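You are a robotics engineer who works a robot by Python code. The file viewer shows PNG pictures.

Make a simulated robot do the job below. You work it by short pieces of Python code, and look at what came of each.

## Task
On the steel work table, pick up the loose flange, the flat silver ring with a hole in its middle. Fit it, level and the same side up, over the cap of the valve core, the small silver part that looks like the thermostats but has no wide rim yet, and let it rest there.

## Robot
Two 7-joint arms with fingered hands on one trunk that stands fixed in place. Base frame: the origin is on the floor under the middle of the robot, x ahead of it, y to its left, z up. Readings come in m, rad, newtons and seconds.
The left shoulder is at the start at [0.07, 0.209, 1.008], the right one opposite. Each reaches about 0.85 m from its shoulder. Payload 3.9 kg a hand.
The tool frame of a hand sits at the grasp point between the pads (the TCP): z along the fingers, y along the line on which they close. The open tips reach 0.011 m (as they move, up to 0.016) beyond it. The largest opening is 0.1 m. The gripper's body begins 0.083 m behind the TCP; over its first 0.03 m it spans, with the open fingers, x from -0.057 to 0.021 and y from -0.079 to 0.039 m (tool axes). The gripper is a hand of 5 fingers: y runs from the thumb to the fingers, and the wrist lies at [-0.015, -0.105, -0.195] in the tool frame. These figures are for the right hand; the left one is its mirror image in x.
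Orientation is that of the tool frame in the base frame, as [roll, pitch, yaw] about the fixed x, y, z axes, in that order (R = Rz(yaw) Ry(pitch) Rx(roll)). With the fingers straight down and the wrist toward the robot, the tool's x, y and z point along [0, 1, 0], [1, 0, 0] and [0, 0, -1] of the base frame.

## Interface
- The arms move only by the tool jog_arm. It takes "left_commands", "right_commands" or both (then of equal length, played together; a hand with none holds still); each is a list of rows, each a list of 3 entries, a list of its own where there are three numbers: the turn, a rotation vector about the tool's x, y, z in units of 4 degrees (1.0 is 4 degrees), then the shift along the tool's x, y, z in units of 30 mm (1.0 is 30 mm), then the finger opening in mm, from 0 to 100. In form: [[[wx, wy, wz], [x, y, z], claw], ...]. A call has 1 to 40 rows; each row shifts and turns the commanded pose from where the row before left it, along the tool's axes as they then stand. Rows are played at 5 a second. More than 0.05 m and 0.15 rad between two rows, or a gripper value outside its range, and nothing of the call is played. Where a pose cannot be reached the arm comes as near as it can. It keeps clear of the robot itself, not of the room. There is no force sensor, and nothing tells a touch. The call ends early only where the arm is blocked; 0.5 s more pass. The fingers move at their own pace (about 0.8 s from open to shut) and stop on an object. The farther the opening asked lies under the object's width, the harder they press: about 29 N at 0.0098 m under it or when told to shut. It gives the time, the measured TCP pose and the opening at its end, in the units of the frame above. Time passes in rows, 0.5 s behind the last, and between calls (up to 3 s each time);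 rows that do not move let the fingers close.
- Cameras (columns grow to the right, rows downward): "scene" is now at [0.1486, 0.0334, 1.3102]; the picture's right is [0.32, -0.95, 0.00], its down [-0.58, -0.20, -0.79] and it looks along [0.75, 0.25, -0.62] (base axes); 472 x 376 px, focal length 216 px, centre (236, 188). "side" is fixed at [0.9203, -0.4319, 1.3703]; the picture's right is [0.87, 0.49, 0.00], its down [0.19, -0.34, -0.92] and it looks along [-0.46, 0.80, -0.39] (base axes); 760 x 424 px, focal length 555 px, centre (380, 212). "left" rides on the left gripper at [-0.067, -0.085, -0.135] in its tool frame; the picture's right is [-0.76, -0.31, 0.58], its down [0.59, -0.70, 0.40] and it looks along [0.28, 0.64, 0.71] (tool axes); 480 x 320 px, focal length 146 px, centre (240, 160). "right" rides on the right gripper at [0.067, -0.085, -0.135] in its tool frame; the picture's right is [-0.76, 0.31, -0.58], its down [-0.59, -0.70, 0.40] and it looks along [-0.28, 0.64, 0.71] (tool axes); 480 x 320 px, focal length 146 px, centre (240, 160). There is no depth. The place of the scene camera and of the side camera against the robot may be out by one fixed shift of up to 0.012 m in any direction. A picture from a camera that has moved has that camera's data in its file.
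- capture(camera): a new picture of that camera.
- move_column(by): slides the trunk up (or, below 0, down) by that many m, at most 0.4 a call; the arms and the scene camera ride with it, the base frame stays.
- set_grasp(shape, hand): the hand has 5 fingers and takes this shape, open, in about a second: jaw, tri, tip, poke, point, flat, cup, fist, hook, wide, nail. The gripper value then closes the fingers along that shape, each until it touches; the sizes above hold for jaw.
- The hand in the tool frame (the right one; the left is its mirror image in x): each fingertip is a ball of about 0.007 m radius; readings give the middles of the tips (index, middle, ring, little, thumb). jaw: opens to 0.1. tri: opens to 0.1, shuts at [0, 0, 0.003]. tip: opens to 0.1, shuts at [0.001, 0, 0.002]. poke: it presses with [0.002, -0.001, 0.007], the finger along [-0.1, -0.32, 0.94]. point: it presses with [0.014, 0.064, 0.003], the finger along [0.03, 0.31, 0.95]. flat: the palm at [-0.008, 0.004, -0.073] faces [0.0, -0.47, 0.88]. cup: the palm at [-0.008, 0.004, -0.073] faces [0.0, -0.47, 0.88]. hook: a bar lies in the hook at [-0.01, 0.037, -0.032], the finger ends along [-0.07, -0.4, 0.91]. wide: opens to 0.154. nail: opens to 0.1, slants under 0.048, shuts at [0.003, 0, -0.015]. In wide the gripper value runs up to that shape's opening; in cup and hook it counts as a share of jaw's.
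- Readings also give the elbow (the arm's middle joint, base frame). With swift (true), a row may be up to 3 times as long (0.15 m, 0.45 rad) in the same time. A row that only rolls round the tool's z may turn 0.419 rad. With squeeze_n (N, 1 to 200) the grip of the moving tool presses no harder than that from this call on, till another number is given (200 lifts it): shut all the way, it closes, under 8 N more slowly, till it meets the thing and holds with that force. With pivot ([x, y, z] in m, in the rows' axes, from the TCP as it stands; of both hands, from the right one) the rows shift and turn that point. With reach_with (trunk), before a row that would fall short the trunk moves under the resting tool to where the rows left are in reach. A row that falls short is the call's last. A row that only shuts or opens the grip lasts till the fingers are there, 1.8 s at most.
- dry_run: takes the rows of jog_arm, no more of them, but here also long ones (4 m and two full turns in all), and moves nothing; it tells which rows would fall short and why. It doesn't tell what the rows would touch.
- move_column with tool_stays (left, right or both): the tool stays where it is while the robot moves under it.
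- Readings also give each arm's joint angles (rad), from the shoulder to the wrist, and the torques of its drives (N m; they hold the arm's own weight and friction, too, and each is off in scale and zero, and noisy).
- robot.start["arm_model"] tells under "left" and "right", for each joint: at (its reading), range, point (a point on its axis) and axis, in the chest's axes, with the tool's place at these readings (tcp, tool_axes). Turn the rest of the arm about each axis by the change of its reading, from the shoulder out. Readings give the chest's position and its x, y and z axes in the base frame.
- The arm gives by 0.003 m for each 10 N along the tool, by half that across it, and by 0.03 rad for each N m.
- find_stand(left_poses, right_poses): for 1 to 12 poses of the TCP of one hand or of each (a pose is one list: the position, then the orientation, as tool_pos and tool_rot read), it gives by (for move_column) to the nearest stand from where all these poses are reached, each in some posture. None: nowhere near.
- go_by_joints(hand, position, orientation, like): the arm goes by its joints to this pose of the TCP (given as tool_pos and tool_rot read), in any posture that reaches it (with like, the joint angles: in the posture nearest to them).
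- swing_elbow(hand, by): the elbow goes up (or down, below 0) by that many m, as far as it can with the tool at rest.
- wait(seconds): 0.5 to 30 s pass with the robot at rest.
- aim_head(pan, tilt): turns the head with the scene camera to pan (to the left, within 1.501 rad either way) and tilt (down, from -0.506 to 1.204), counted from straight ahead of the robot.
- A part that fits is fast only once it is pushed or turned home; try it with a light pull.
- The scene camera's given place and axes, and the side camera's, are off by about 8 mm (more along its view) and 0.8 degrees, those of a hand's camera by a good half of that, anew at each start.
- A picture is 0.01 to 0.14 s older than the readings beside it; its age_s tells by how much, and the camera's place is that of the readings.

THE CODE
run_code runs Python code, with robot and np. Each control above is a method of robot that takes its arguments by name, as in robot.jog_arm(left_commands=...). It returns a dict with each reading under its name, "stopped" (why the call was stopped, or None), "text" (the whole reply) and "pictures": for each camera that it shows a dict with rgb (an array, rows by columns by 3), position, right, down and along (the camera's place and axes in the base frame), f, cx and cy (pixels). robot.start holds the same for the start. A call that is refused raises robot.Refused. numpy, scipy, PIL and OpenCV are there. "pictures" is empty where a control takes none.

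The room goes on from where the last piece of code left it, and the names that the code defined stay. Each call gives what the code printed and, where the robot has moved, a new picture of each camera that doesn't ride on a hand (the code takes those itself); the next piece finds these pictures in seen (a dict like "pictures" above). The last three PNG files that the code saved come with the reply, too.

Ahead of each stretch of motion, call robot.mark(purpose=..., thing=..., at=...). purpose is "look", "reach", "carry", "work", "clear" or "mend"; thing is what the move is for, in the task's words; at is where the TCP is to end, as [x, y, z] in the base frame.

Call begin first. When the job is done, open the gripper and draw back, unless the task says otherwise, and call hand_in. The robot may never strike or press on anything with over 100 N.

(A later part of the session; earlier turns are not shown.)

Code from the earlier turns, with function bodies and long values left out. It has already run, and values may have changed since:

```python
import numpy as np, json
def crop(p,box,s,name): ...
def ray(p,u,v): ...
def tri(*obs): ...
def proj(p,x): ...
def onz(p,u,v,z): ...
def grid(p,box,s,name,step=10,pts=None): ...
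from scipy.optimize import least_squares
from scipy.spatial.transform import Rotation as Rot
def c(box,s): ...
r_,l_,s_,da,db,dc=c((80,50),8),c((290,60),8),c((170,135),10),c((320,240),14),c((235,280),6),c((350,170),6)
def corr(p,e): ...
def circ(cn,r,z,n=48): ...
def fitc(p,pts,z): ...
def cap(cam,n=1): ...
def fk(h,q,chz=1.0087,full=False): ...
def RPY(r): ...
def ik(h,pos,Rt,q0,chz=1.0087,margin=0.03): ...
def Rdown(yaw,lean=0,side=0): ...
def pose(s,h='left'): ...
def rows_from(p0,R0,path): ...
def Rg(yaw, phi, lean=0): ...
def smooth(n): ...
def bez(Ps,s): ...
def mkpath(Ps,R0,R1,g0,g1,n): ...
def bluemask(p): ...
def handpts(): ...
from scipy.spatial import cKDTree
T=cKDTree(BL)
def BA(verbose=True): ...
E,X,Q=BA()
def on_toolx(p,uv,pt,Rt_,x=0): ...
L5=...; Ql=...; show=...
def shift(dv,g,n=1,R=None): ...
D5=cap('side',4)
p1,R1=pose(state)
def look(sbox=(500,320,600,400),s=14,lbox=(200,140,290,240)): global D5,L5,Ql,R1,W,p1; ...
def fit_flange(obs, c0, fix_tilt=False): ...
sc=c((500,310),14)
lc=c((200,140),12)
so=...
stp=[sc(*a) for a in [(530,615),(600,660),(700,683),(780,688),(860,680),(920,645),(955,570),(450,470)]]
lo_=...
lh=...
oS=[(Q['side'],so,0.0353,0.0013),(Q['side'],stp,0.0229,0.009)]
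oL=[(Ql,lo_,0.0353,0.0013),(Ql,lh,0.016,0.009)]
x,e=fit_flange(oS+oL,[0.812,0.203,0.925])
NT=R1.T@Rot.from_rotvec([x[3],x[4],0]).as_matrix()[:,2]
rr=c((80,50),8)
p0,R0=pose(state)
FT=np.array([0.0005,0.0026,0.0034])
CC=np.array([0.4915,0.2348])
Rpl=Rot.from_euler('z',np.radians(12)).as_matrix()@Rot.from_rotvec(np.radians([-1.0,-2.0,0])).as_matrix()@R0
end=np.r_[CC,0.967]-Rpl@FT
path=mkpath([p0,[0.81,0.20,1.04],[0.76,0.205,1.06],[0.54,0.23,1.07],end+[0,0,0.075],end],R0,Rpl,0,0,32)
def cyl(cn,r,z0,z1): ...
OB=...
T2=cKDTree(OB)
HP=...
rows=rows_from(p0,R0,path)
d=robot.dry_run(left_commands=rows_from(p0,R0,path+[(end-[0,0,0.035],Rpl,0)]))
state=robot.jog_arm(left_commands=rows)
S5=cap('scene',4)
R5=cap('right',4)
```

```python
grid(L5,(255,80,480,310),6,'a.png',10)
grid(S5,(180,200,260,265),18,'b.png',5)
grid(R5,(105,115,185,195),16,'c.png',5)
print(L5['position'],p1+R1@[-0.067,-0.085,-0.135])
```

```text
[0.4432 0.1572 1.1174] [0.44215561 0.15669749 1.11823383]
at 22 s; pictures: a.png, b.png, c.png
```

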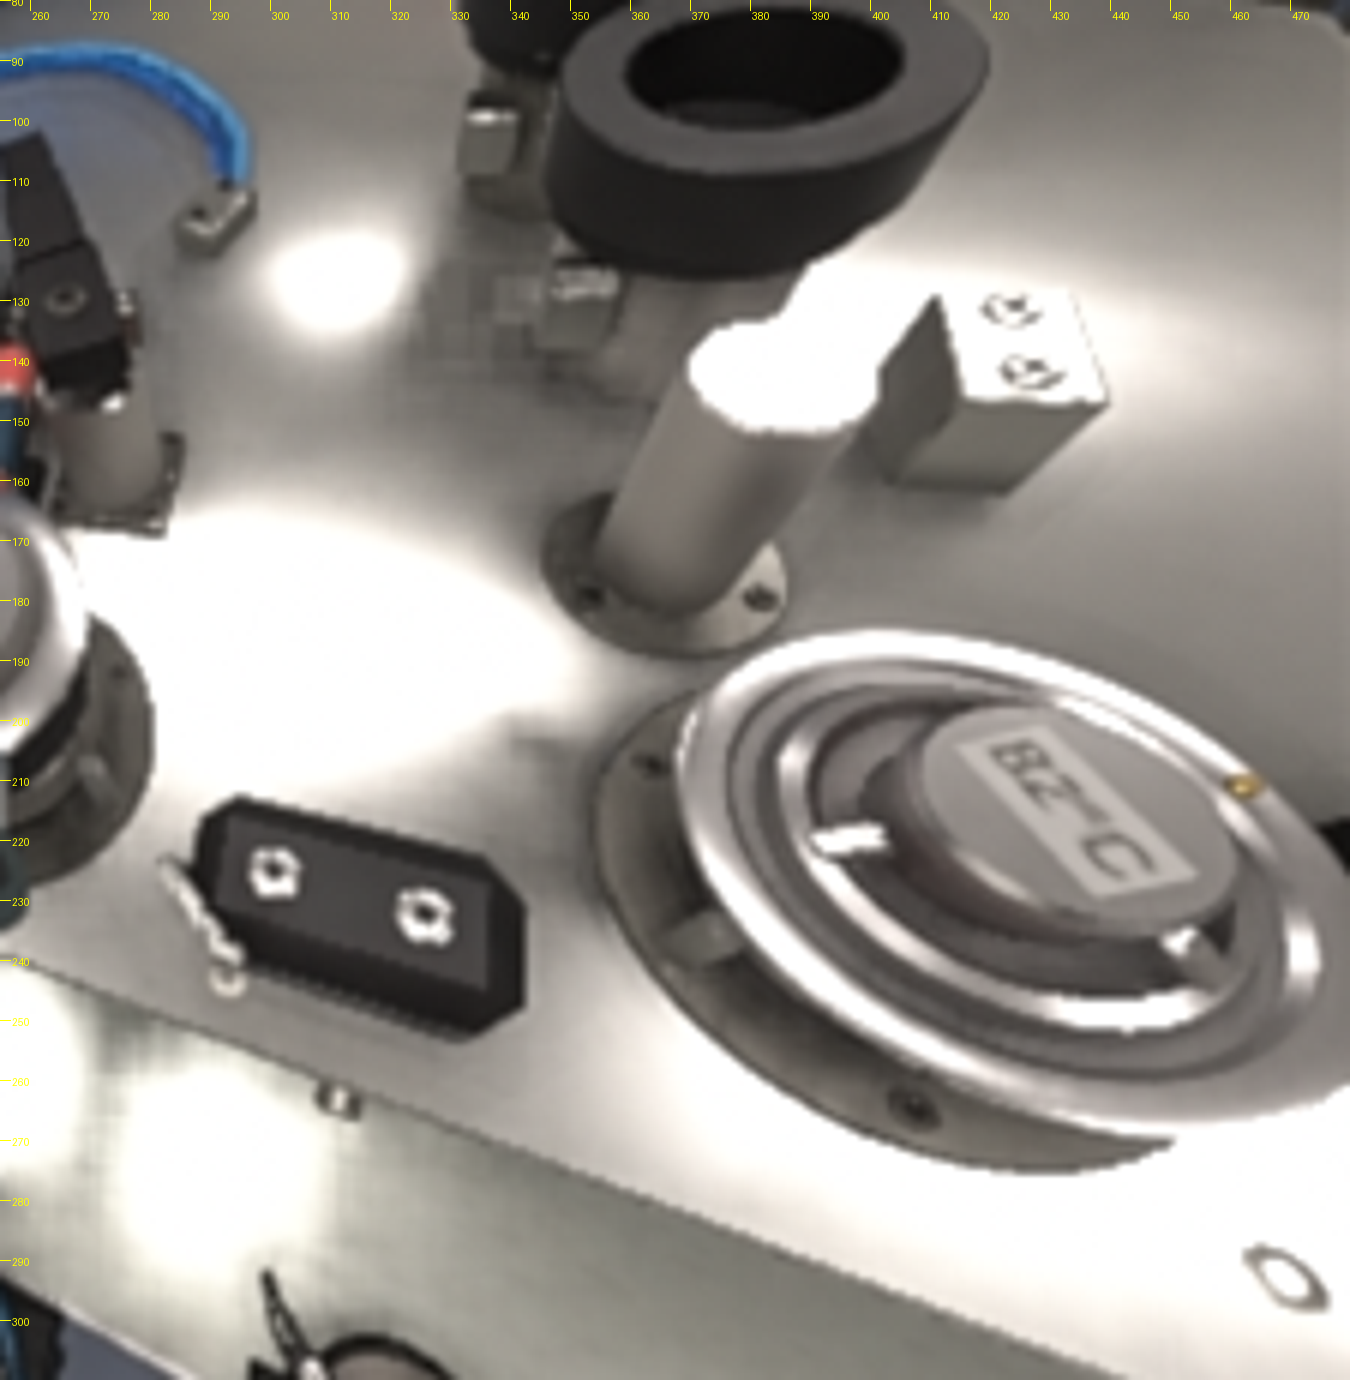

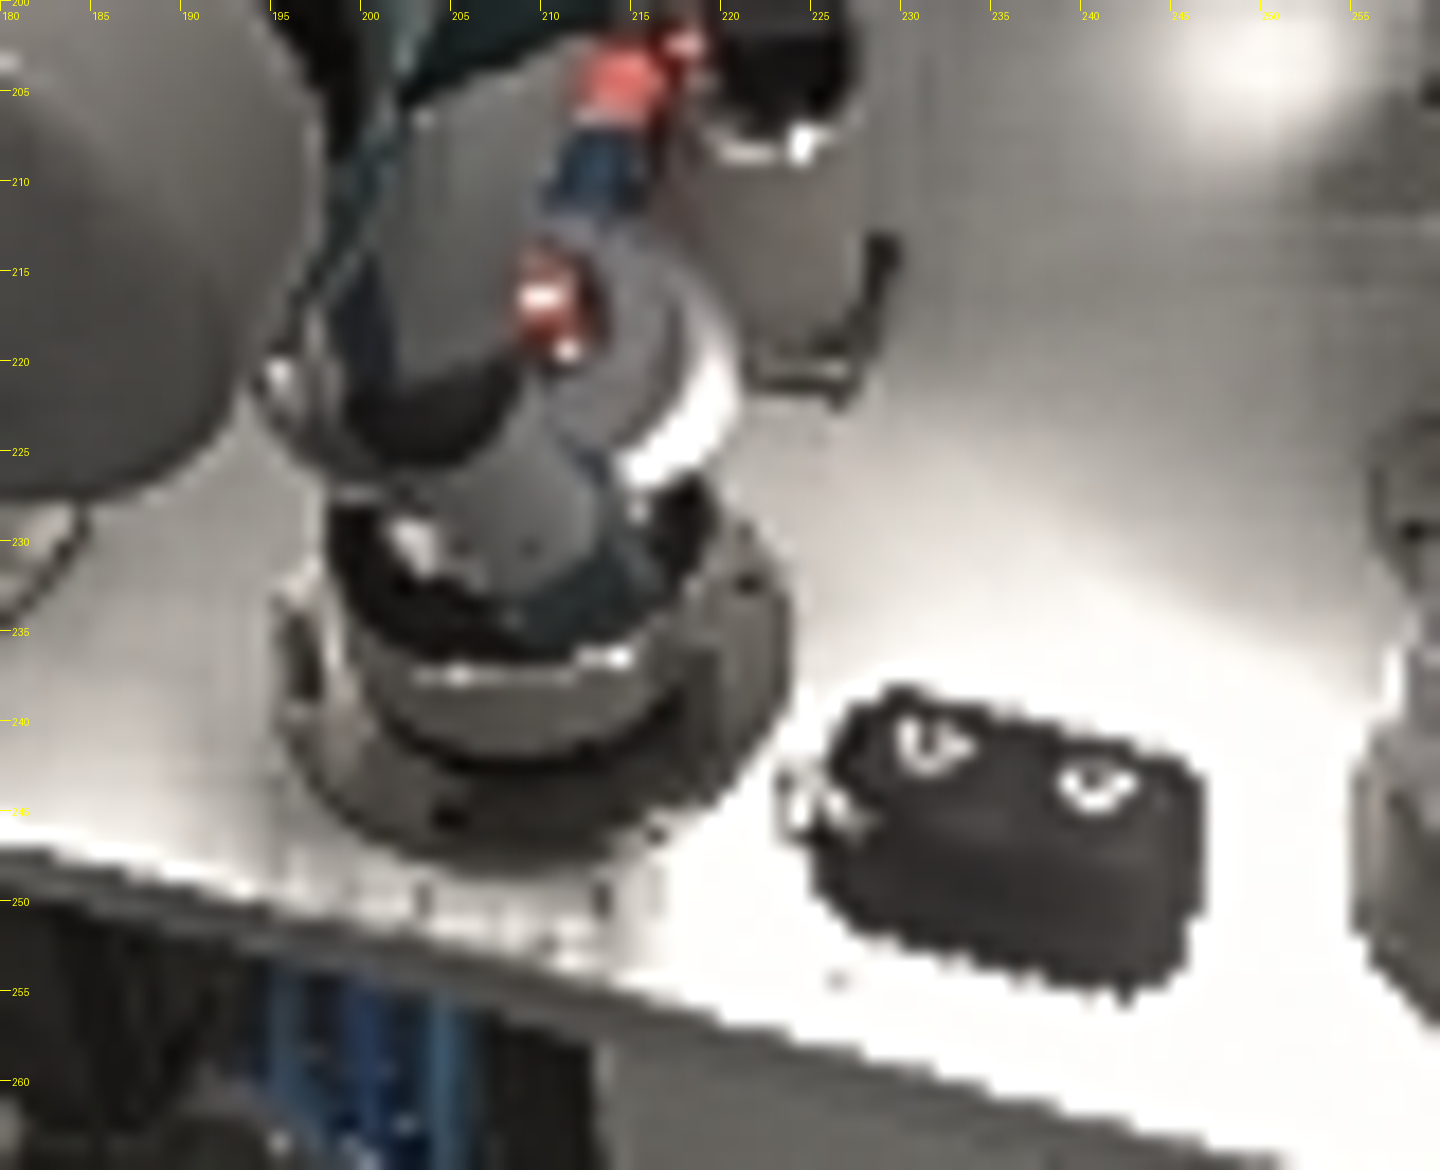

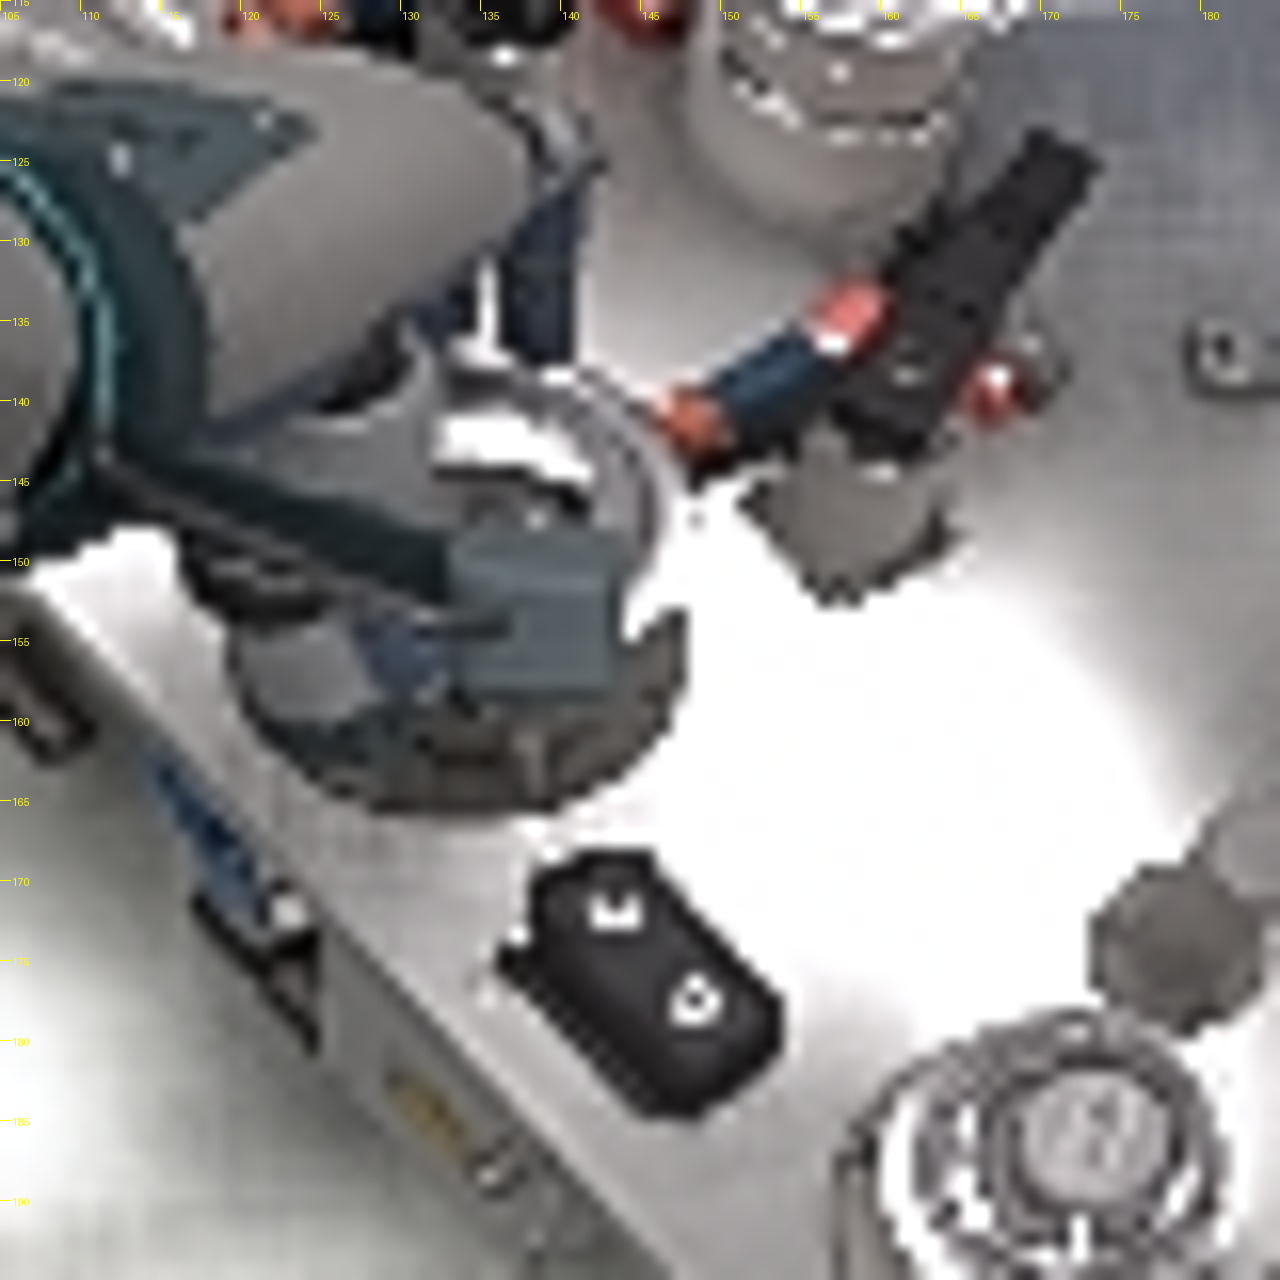

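```python
la=c((255,80),6)
REG=dict(s1=la(275,871),s2=la(425,915),cl4=la(64,297),bB=la(1011,309),bA=la(1031,372),near=la(1070,812),bring=la(765,66),ts1=la(1286,1277),bolt=(750/3,231/3),ts3=(924/3,213/3))
def register(p,cam,reg):
    q0=corr(p,E[cam])
    def f(e):
        q=corr(q0,e); return np.r_[np.concatenate([(proj(q,X[n])-uv)/0.6 for n,uv in reg.items()]),e[:3]/0.002,e[3:]/0.006]
    s=least_squares(f,np.zeros(6),loss='soft_l1',x_scale=0.01); q=corr(q0,s.x)
    print(cam,s.x.round(4),{n:(proj(q,X[n])-uv).round(1).tolist() for n,uv in reg.items()}); return q
Ql=register(L5,'left',REG)
sb=c((180,200),18); rb=c((105,115),16)
Qsc=register(S5,'scene',dict(s1=sb(930,743),s2=sb(1096,781)))
Qr=register(R5,'right',dict(s1=rb(615,908),s2=rb(695,999),cl4=rb(905,366),near=rb(1095,1138)))
sc=c((305,215),14)
so=[sc(*a) for a in [(368,590),(390,645),(460,700),(560,735),(660,745),(760,733),(850,695),(930,635),(962,570),(410,470),(470,428)]]
shole=[sc(*a) for a in [(528,520),(560,570),(660,592),(750,578),(640,425),(740,440),(555,465)]]
lo_=[lc(*a) for a in [(836,520),(820,420),(770,325),(690,265),(600,235),(520,230),(440,245),(820,600),(780,680),(730,740),(680,785),(300,340),(245,400)]]
lh=[lc(*a) for a in [(490,336),(560,350),(610,395),(628,460),(605,540),(550,595),(490,612),(420,612),(360,590),(322,530),(328,450)]]
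oS=[(Q['side'],so,0.0353,0.0013),(Q['side'],shole,0.016,0.009)]; oL=[(Ql,lo_,0.0353,0.0013),(Ql,lh,0.016,0.009)]
oC=[(Qsc,[sb(*a) for a in [(740,390),(728,320),(680,260),(610,220),(715,450),(650,487),(252,380),(275,440),(330,485)]],0.0353,0.0013)]
oR=[(Qr,[rb(*a) for a in [(680,500),(660,440),(600,378),(670,580)]],0.0353,0.0013)]
for nm,o in (('all',oS+oL+oC+oR),('S+L',oS+oL),('left',oL),('S+C',oS+oC)):
    x,e=fit_flange(o,[0.491,0.235,0.967]); print(nm,x[:3].round(4),np.degrees(x[3:]).round(1),round(e,2),'tool',(R1.T@(x[:3]-p1)).round(4))
xf,e=fit_flange(oS+oL+oC+oR,[0.491,0.235,0.967])
print('cap',X['core'])
baseL=[lc(*a) for a in [(845,505),(920,570),(960,670),(968,760),(945,870),(880,965),(800,1022),(725,1055)]]
baseS=[da(*a) for a in [(128,750),(160,820),(250,880),(560,905),(660,878),(740,835),(810,770),(165,675)]]
baseC=[sb(*a) for a in [(793,640),(770,740),(700,815),(600,862),(510,875),(400,858),(310,790),(275,700),(760,540)]]
baseR=[rb(*a) for a in [(688,650),(650,750),(570,803),(450,818),(330,795),(250,725),(225,660)]]
for nm,p,pts in (('L',Ql,baseL),('S',Q['side'],baseS),('C',Qsc,baseC),('R',Qr,baseR)): print('nest base',nm,fitc(p,pts,0.902))
Rf=Rot.from_rotvec([xf[3],xf[4],0]).as_matrix()
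def fpts(x,r,h): return x[:3]+circ([0,0],r,h)@Rot.from_rotvec([x[3],x[4],0]).as_matrix().T
allp=np.vstack([fpts(xf,0.0353,0.0013),fpts(xf,0.016,0.009),circ(CC,0.0145,0.9546),circ(CC,0.0293,0.933),circ(CC,0.0395,0.902)])
grid(L5,(200,140,290,240),12,'a.png',5,pts=[proj(Ql,w) for w in allp]); grid(D5,(315,230,395,310),14,'b.png',5,pts=[proj(Q['side'],w) for w in allp])
```

```text
left [-0.001   0.0015 -0.0011  0.0017 -0.0003  0.0012] {'s1': [0.0, 0.2], 's2': [-0.0, 0.0], 'cl4': [0.6, 0.6], 'bB': [0.4, -0.1], 'bA': [0.1, -0.8], 'near': [0.5, -0.7], 'bring': [-1.3, 0.2], 'ts1': [-1.6, 1.5], 'bolt': [0.3, -1.0], 'ts3': [-0.4, 0.1]}
scene [-0.0001  0.     -0.     -0.0001 -0.0005  0.0002] {'s1': [0.0, -0.0], 's2': [-0.0, 0.1]}
right [-0.0001 -0.0001 -0.0003  0.0004 -0.0013  0.0004] {'s1': [-0.3, 0.1], 's2': [-0.0, 0.1], 'cl4': [0.2, -0.1], 'near': [0.1, -0.1]}
all [0.4908 0.2343 0.9688] [4.  4.8] 0.53 tool [0.0003 0.0023 0.0012]
S+L [0.491  0.2342 0.9689] [3.8 4.4] 0.53 tool [0.0002 0.0023 0.0013]
left [0.4924 0.2355 0.9659] [2.9 1.9] 0.29 tool [0.001  0.0042 0.0041]
S+C [0.4904 0.235  0.9689] [5.9 4.7] 0.52 tool [0.0011 0.0024 0.001 ]
cap [0.49186032 0.23455317 0.95556068]
nest base L (array([0.49189794, 0.23539916, 0.04038653]), np.float64(0.0004976507763051058))
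nest base S (array([0.49058891, 0.23552848, 0.03957148]), np.float64(0.0008519713110243729))
nest base C (array([0.49200472, 0.23433979, 0.04009193]), np.float64(0.000543745381364473))
nest base R (array([0.49190374, 0.23452869, 0.03995985]), np.float64(0.0007599556715447153))
at 22 s; pictures: a.png, b.png
```

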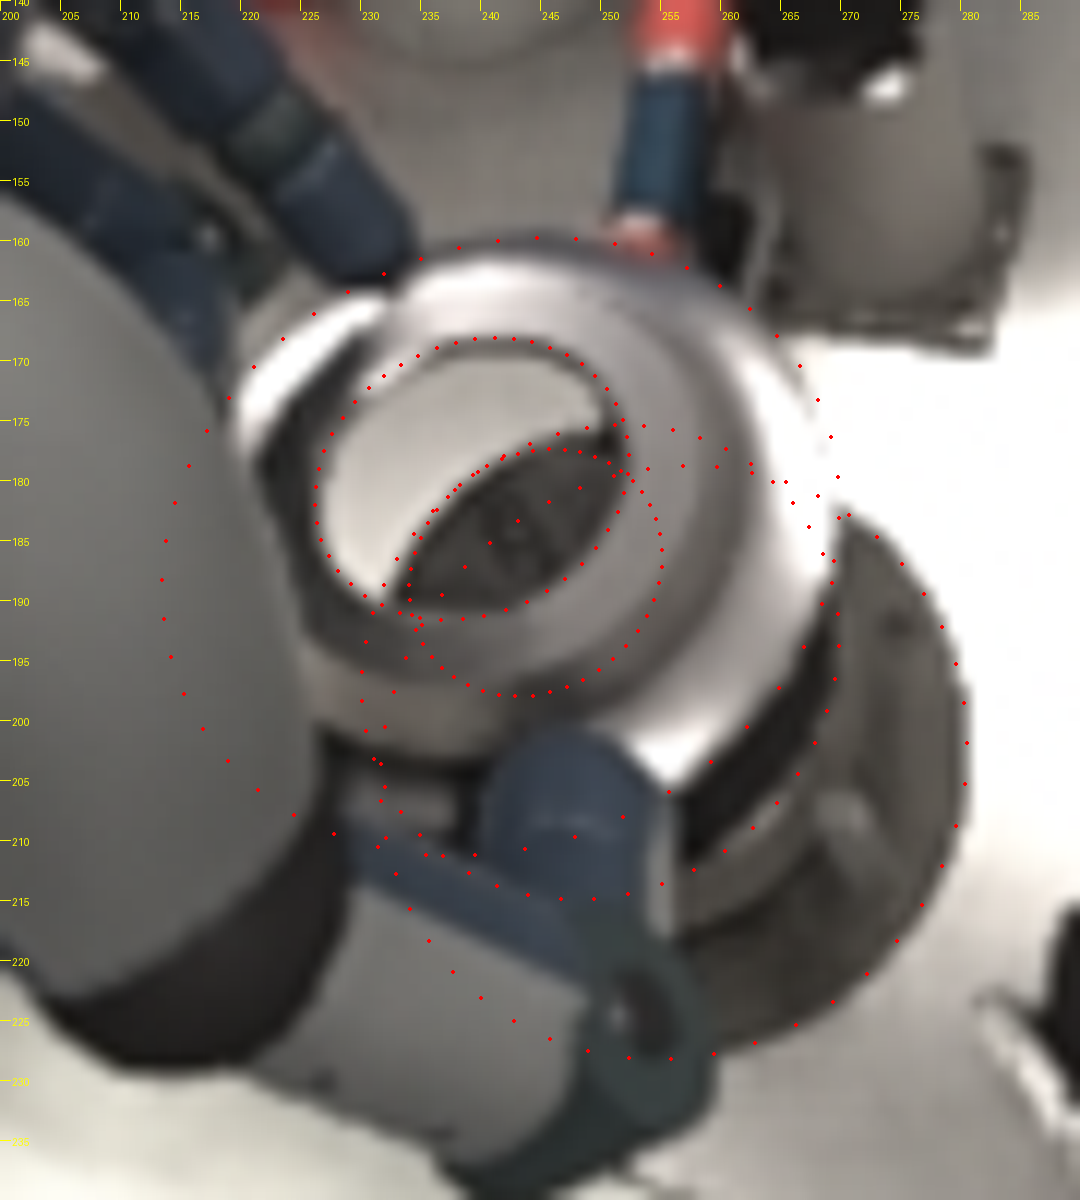

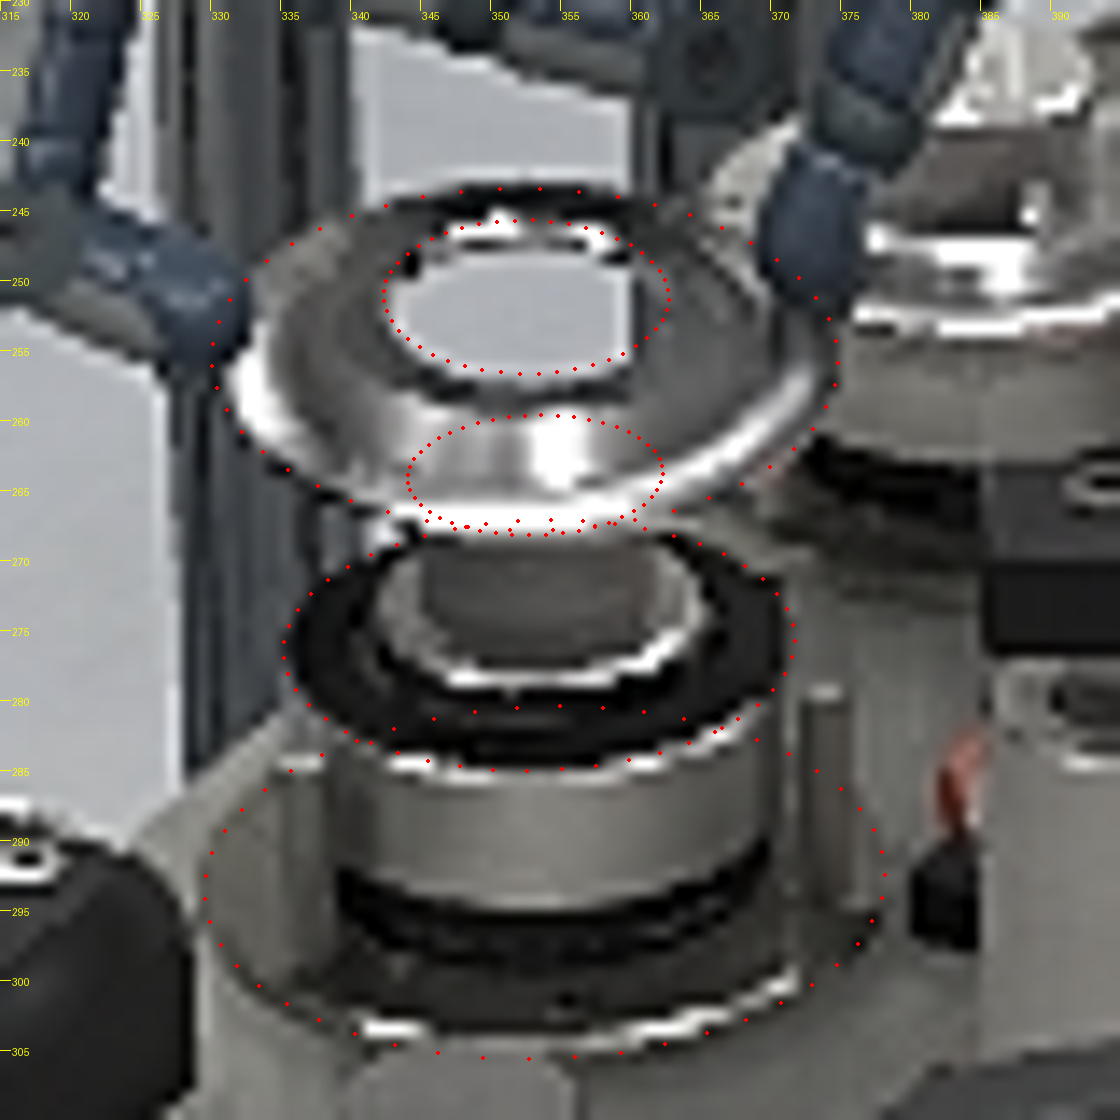

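```python
p0,R0=pose(state)
FT=R0.T@(np.array([0.4909,0.2343,0.9686])-p0)
CC=np.array([0.4917,0.2347])
Rl=Rot.from_rotvec(np.radians([-3.8,-4.0,0])).as_matrix()@R0
f0=p0+R0@FT; f1=np.r_[CC,0.9510]; w=Rot.from_matrix(R0.T@Rl).as_rotvec()
path=[]
for s in smooth(5):
    R=R0@Rot.from_rotvec(w*min(1,s*1.15)).as_matrix(); path.append((f0+(f1-f0)*s-R@FT,R,0))
rows=rows_from(p0,R0,path)
d=robot.dry_run(left_commands=rows_from(p0,R0,path+[(path[-1][0]-[0,0,0.02],Rl,0)])); print(d['text'])
if 'every row is in reach' in d['text']:
    robot.mark(purpose="carry",thing="loose flange",at=(np.r_[CC,0.9335]-Rl@FT).round(4).tolist())
    state=robot.jog_arm(left_commands=rows); show(state); print(path[-1][0],Rot.from_matrix(Rl).as_euler('xyz'))
    look((305,225,405,310),14,(205,145,285,235)); print('flange by hand',p1+R1@FT)
    grid(L5,(255,80,480,310),6,'c.png',10)
```

```text
every row is in reach
left fingertips at the last pose, as now bent (base frame): [[0.514, 0.26, 0.941], [0.462, 0.242, 0.972], [0.448, 0.252, 0.972], [0.442, 0.261, 0.975], [0.461, 0.212, 0.94]]
stopped None
time 23.6
left_tool_pos [0.4903, 0.2341, 0.9521]
left_tool_rot [3.127, 0.392, 2.302]
left_finger_gap 0.0547
left_fingertips [[0.0, 0.0351, -0.0096], [0.0085, -0.0154, -0.047], [0.0232, -0.0192, -0.0533], [0.0318, -0.0168, -0.0606], [0.0002, -0.0347, -0.0096]]
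left_joint angles [2.353, 1.389, 0.902, 2.405, -1.667, -1.588, 2.41]
left_joint torques [8.36, -5.41, 7.23, -1.18, -0.8, -0.14, -0.06]
left_elbow [0.137, 0.4876, 1.1319]
chest position [0.0006, -0.0004, 1.0884]
[0.48979636 0.23329846 0.95246691] [3.12722207 0.3920156  2.30437375]
[[0.5137 0.2603 0.9614]
 [0.4619 0.2136 0.9604]]
flange by hand [0.49220706 0.23549739 0.95063357]
at 24 s; pictures: scene, side, a.png, b.png, c.png
```

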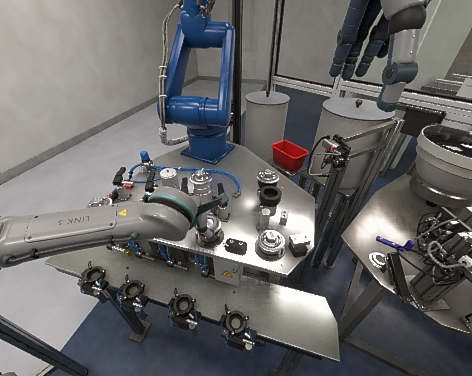

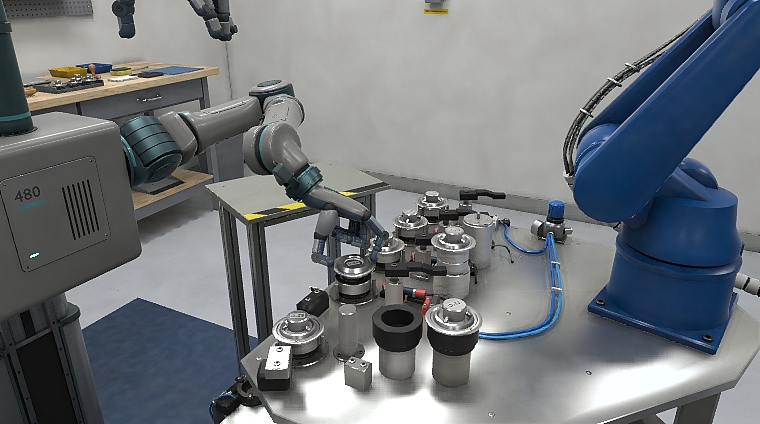

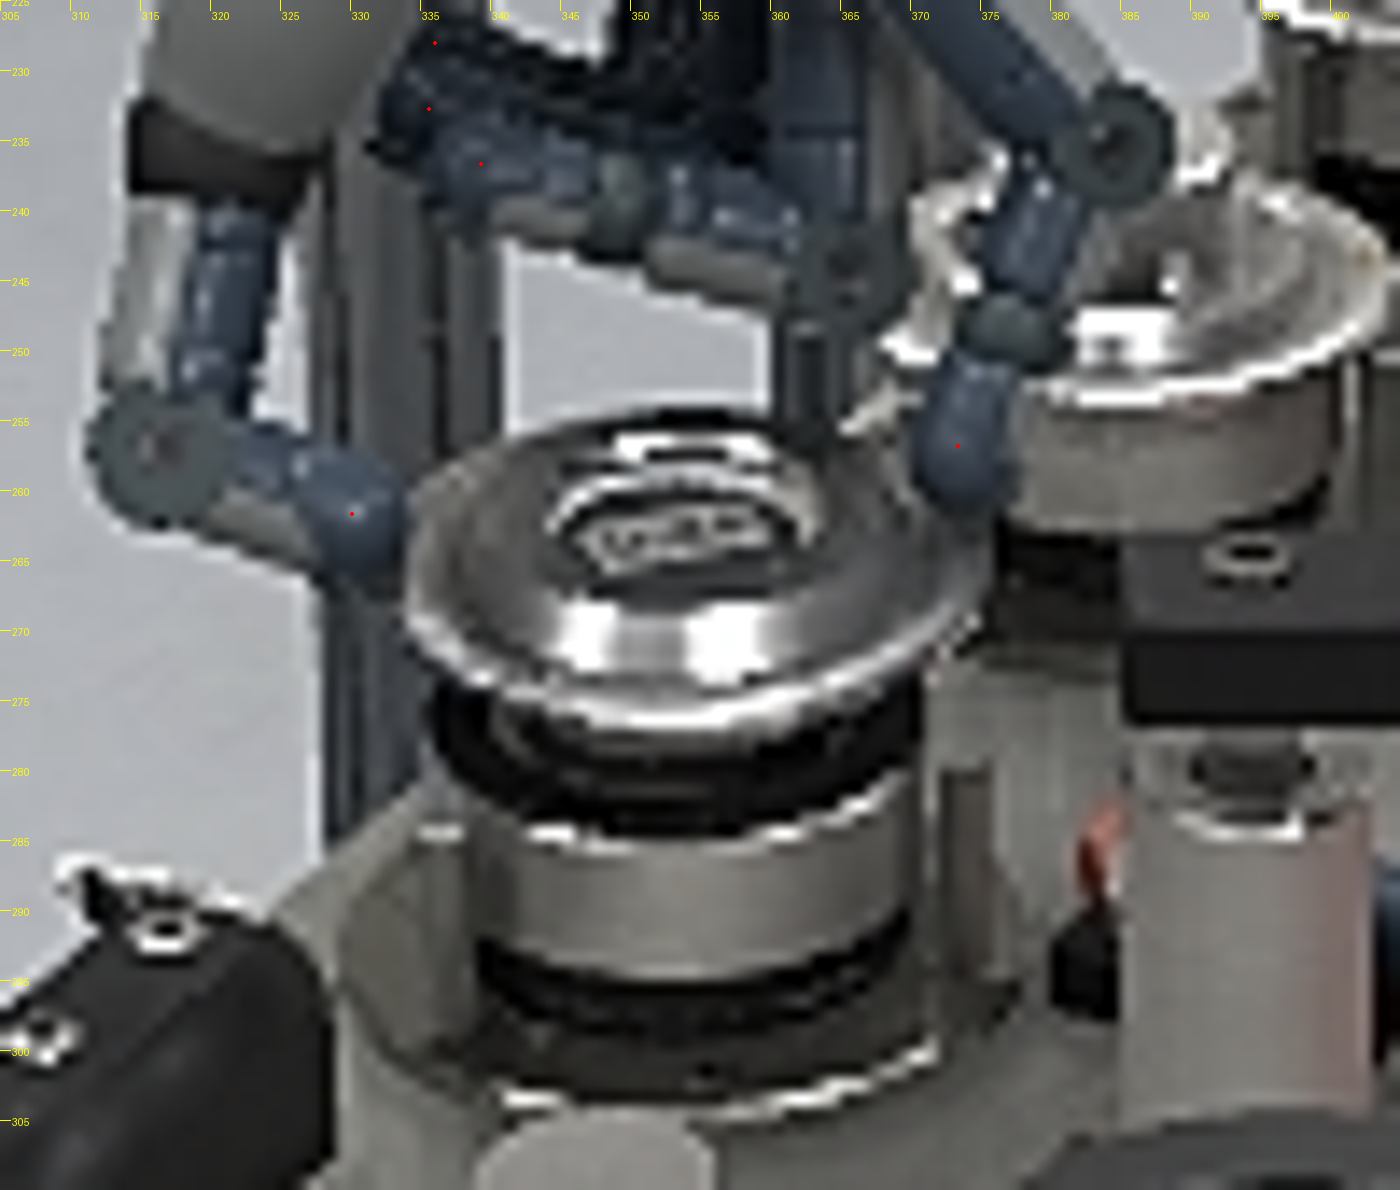

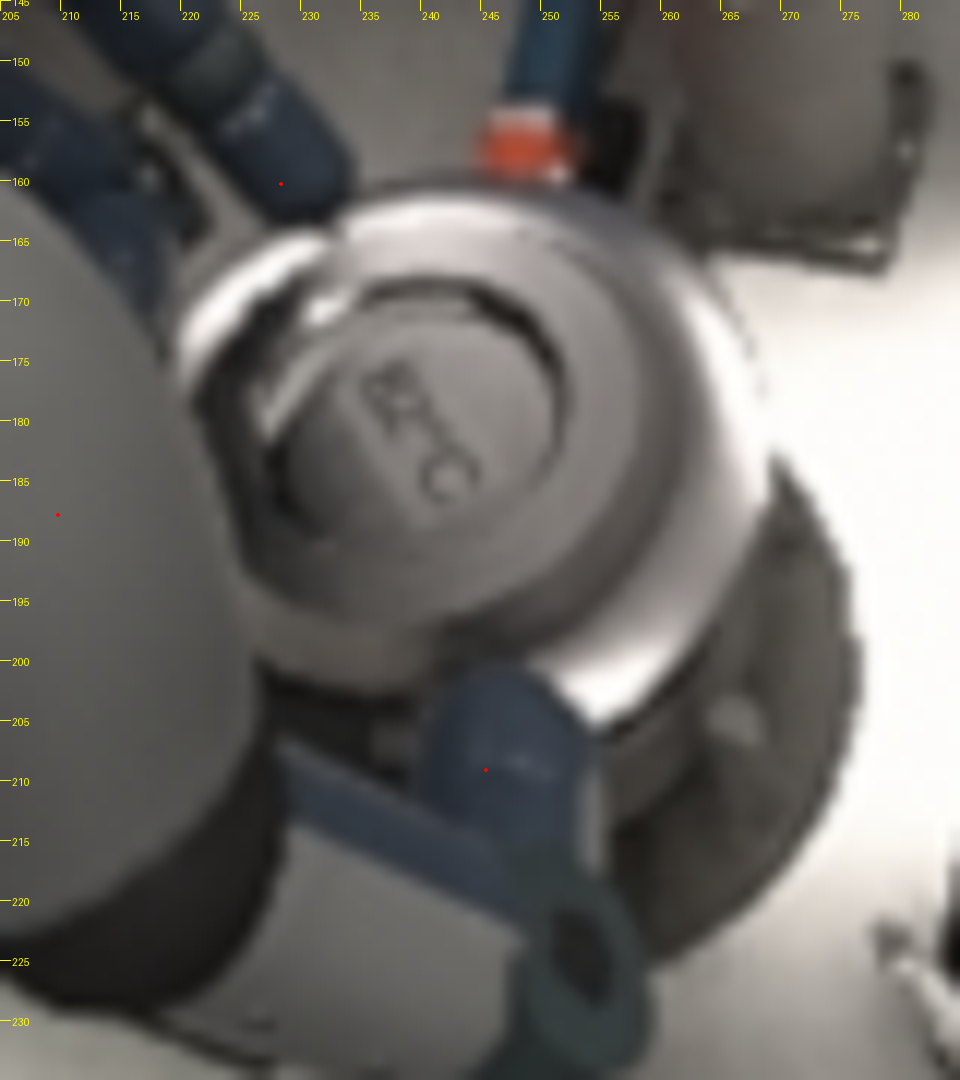

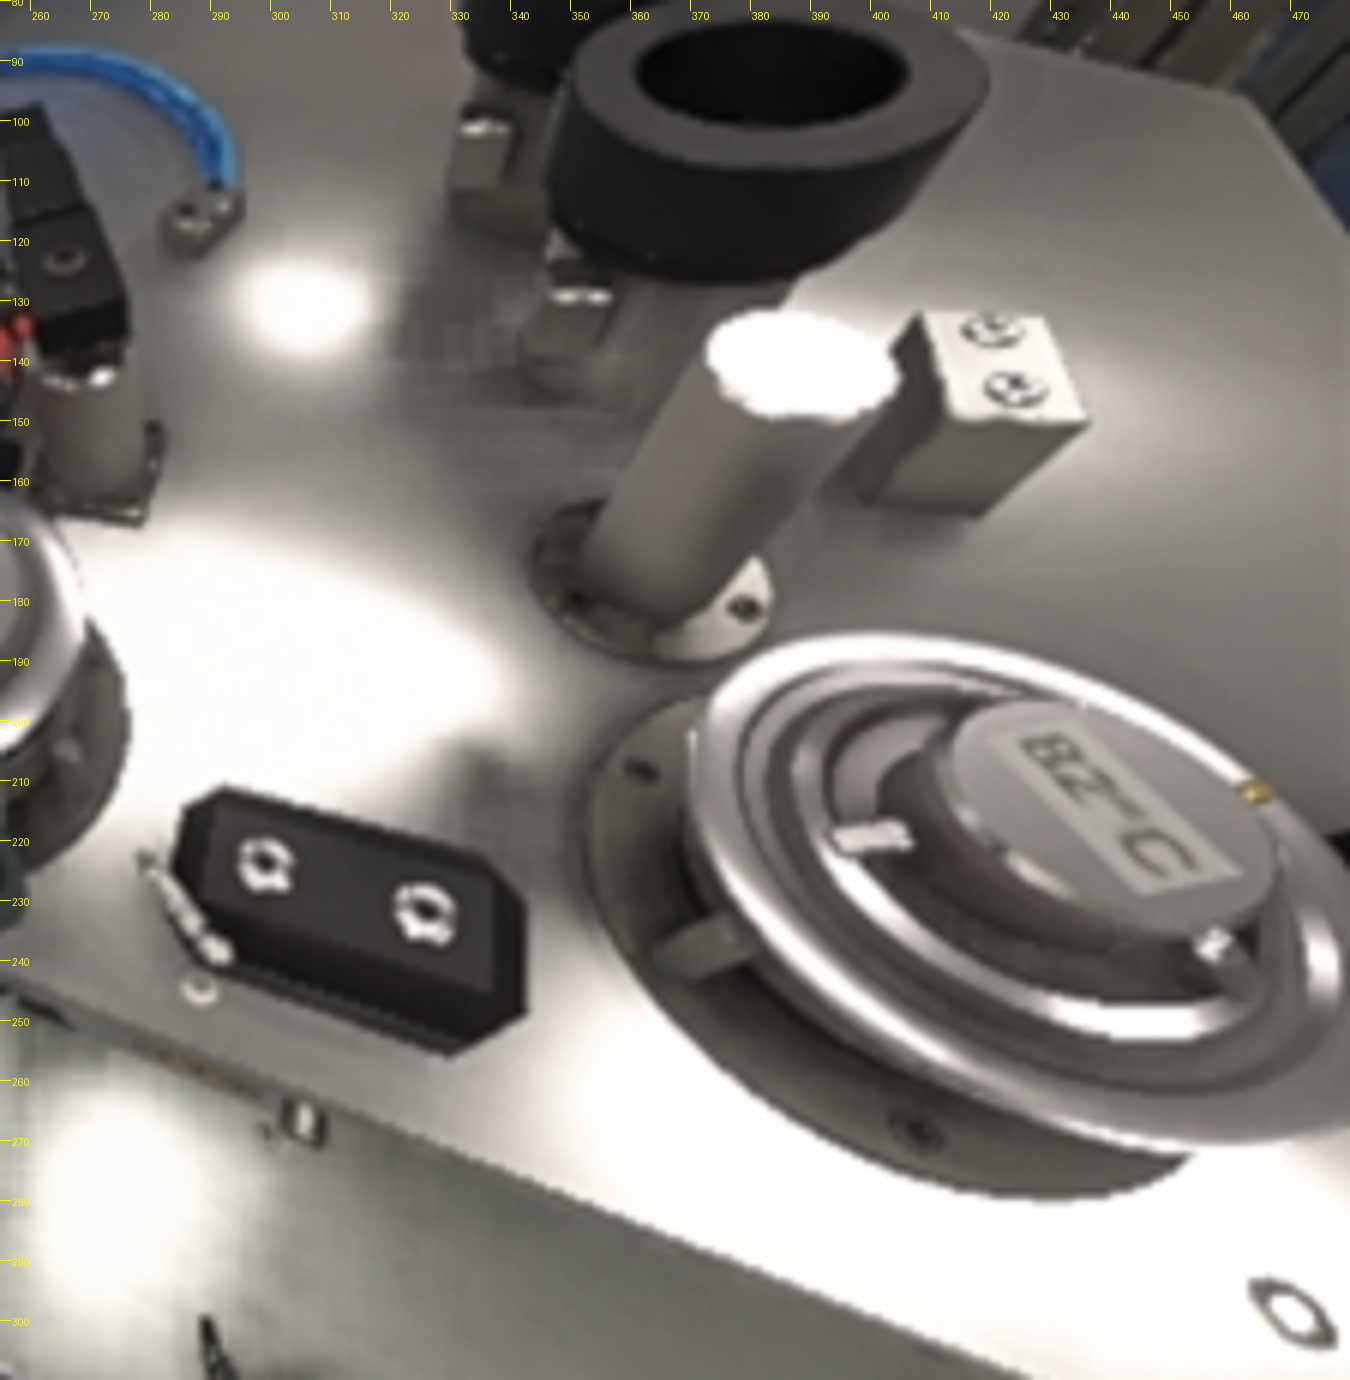

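```python
ss=np.diff(np.r_[0,smooth(6)])
rows=[]
for i,ds in enumerate(ss):
    rows+=shift([-0.0006*(i==0),-0.0005*(i==0),-0.017*ds],0)
state=robot.jog_arm(left_commands=rows); show(state)
look((305,225,405,310),14,(205,145,285,235)); print('flange by hand',p1+R1@FT)
```

```text
stopped None
time 25.1
left_tool_pos [0.4886, 0.2318, 0.9352]
left_tool_rot [3.125, 0.394, 2.306]
left_finger_gap 0.0546
left_fingertips [[-0.0005, 0.0365, -0.0088], [0.0085, -0.0154, -0.047], [0.0232, -0.0192, -0.0533], [0.0318, -0.0168, -0.0606], [0.0002, -0.0347, -0.0096]]
left_joint angles [2.325, 1.391, 0.874, 2.414, -1.731, -1.559, 2.428]
left_joint torques [7.48, -5.67, 6.31, -1.02, -0.68, -0.14, -0.08]
left_elbow [0.1358, 0.4883, 1.1246]
chest position [0.0004, -0.0005, 1.0884]
[[0.5134 0.2585 0.9441]
 [0.4603 0.2111 0.9435]]
flange by hand [0.49050435 0.23320611 0.93373838]
at 25 s; pictures: scene, side, a.png, b.png
```

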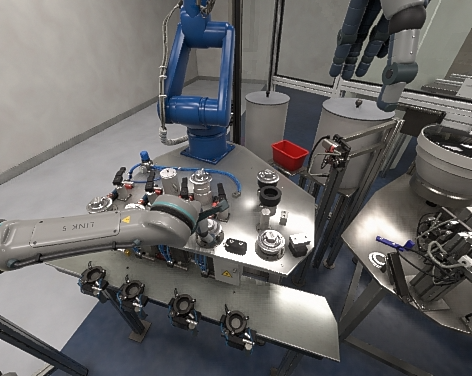

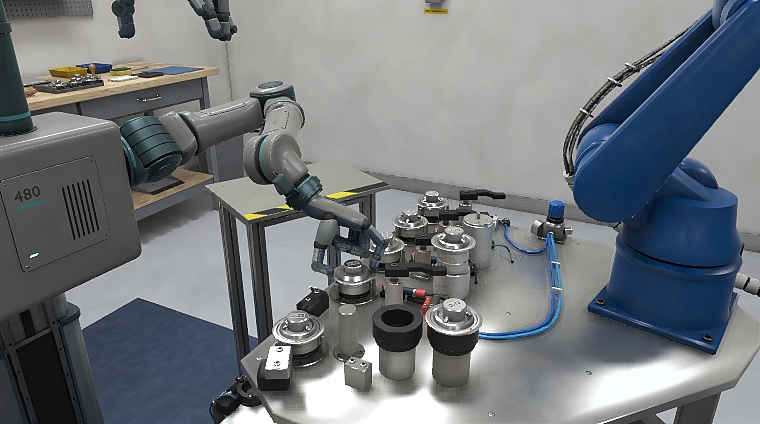

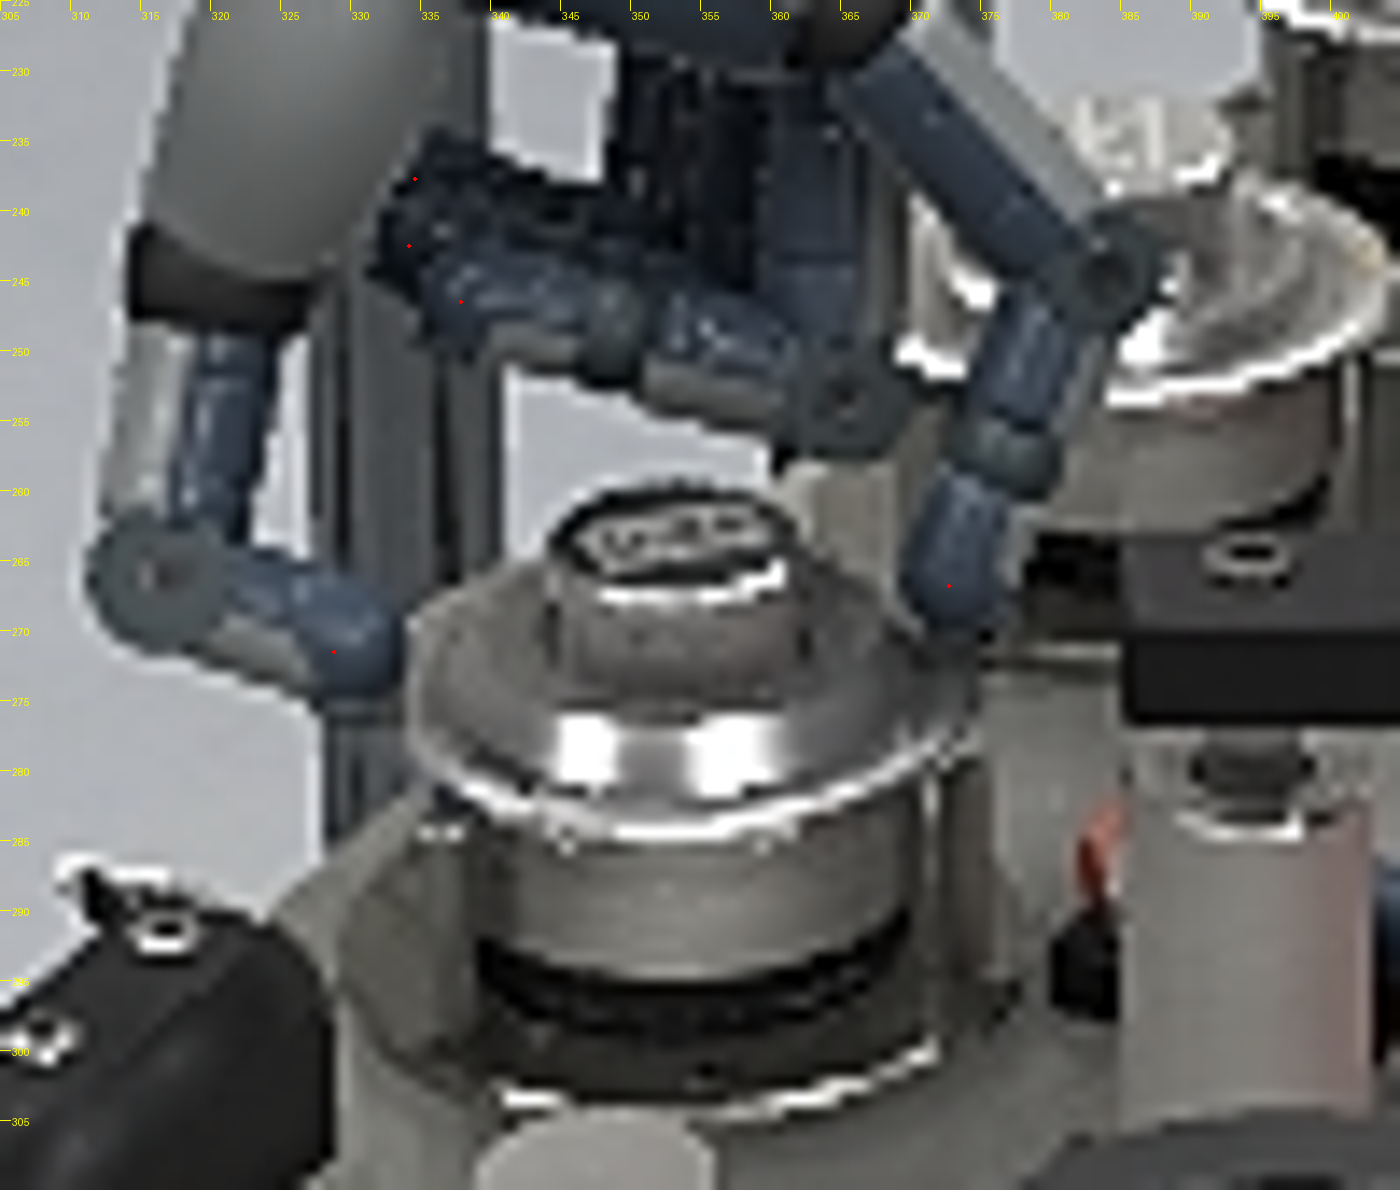

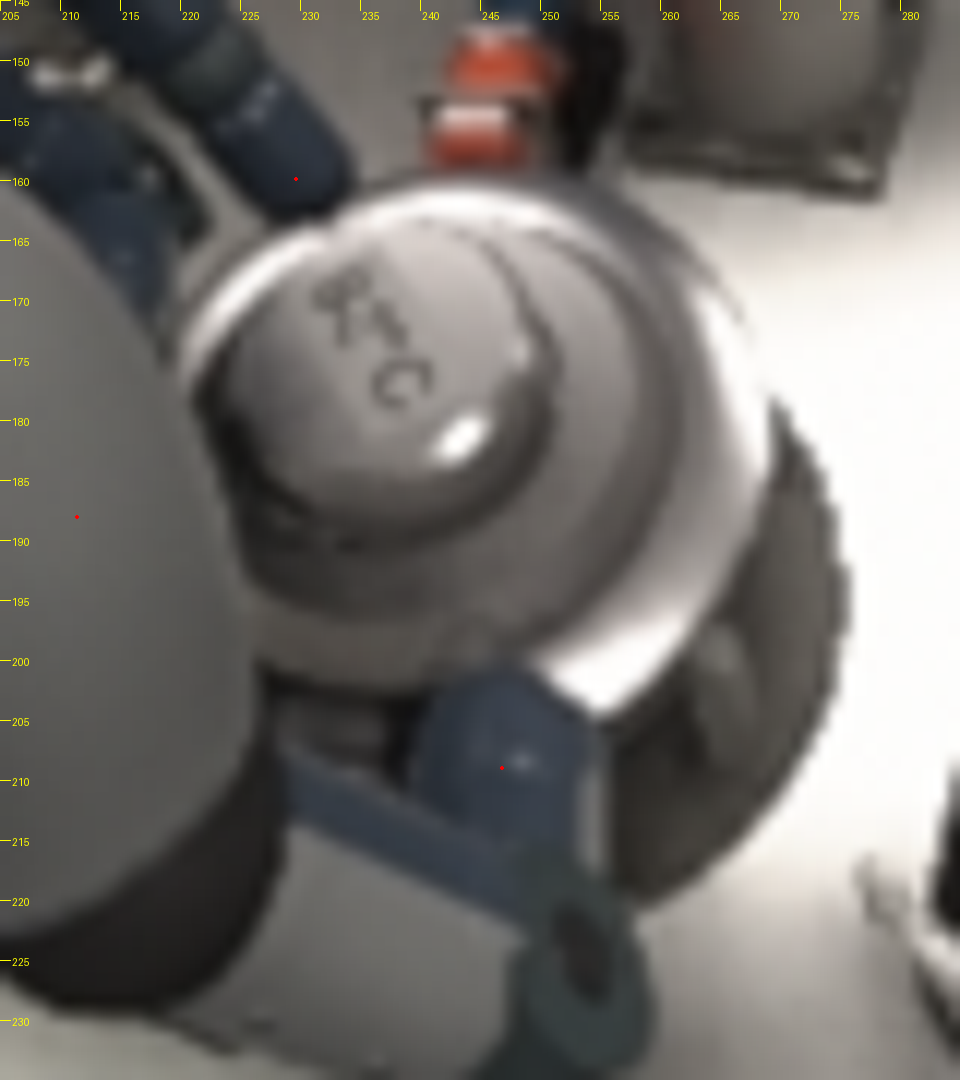

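```python
robot.mark(purpose="clear",thing="loose flange",at=[0.47,0.24,1.08])
state=robot.jog_arm(left_commands=[[[0,0,0],[0,0,0],63]]); show(state)
look((305,225,405,310),14,(205,145,285,235))
```

```text
stopped None
time 26.1
left_tool_pos [0.4905, 0.2341, 0.9368]
left_tool_rot [3.124, 0.393, 2.305]
left_finger_gap 0.0628
left_fingertips [[0.0001, 0.0406, -0.0031], [0.0085, -0.0154, -0.047], [0.0232, -0.0192, -0.0533], [0.0319, -0.0169, -0.0611], [0.0006, -0.0391, -0.0048]]
left_joint angles [2.325, 1.391, 0.874, 2.414, -1.735, -1.56, 2.428]
left_joint torques [7.18, -5.81, 6.27, -0.54, -0.35, 0.07, -0.06]
left_elbow [0.1358, 0.4883, 1.1246]
chest position [0.0005, -0.0004, 1.0884]
[[0.5196 0.2624 0.9403]
 [0.46   0.2094 0.9404]]
at 26 s; pictures: scene, side, a.png, b.png
```

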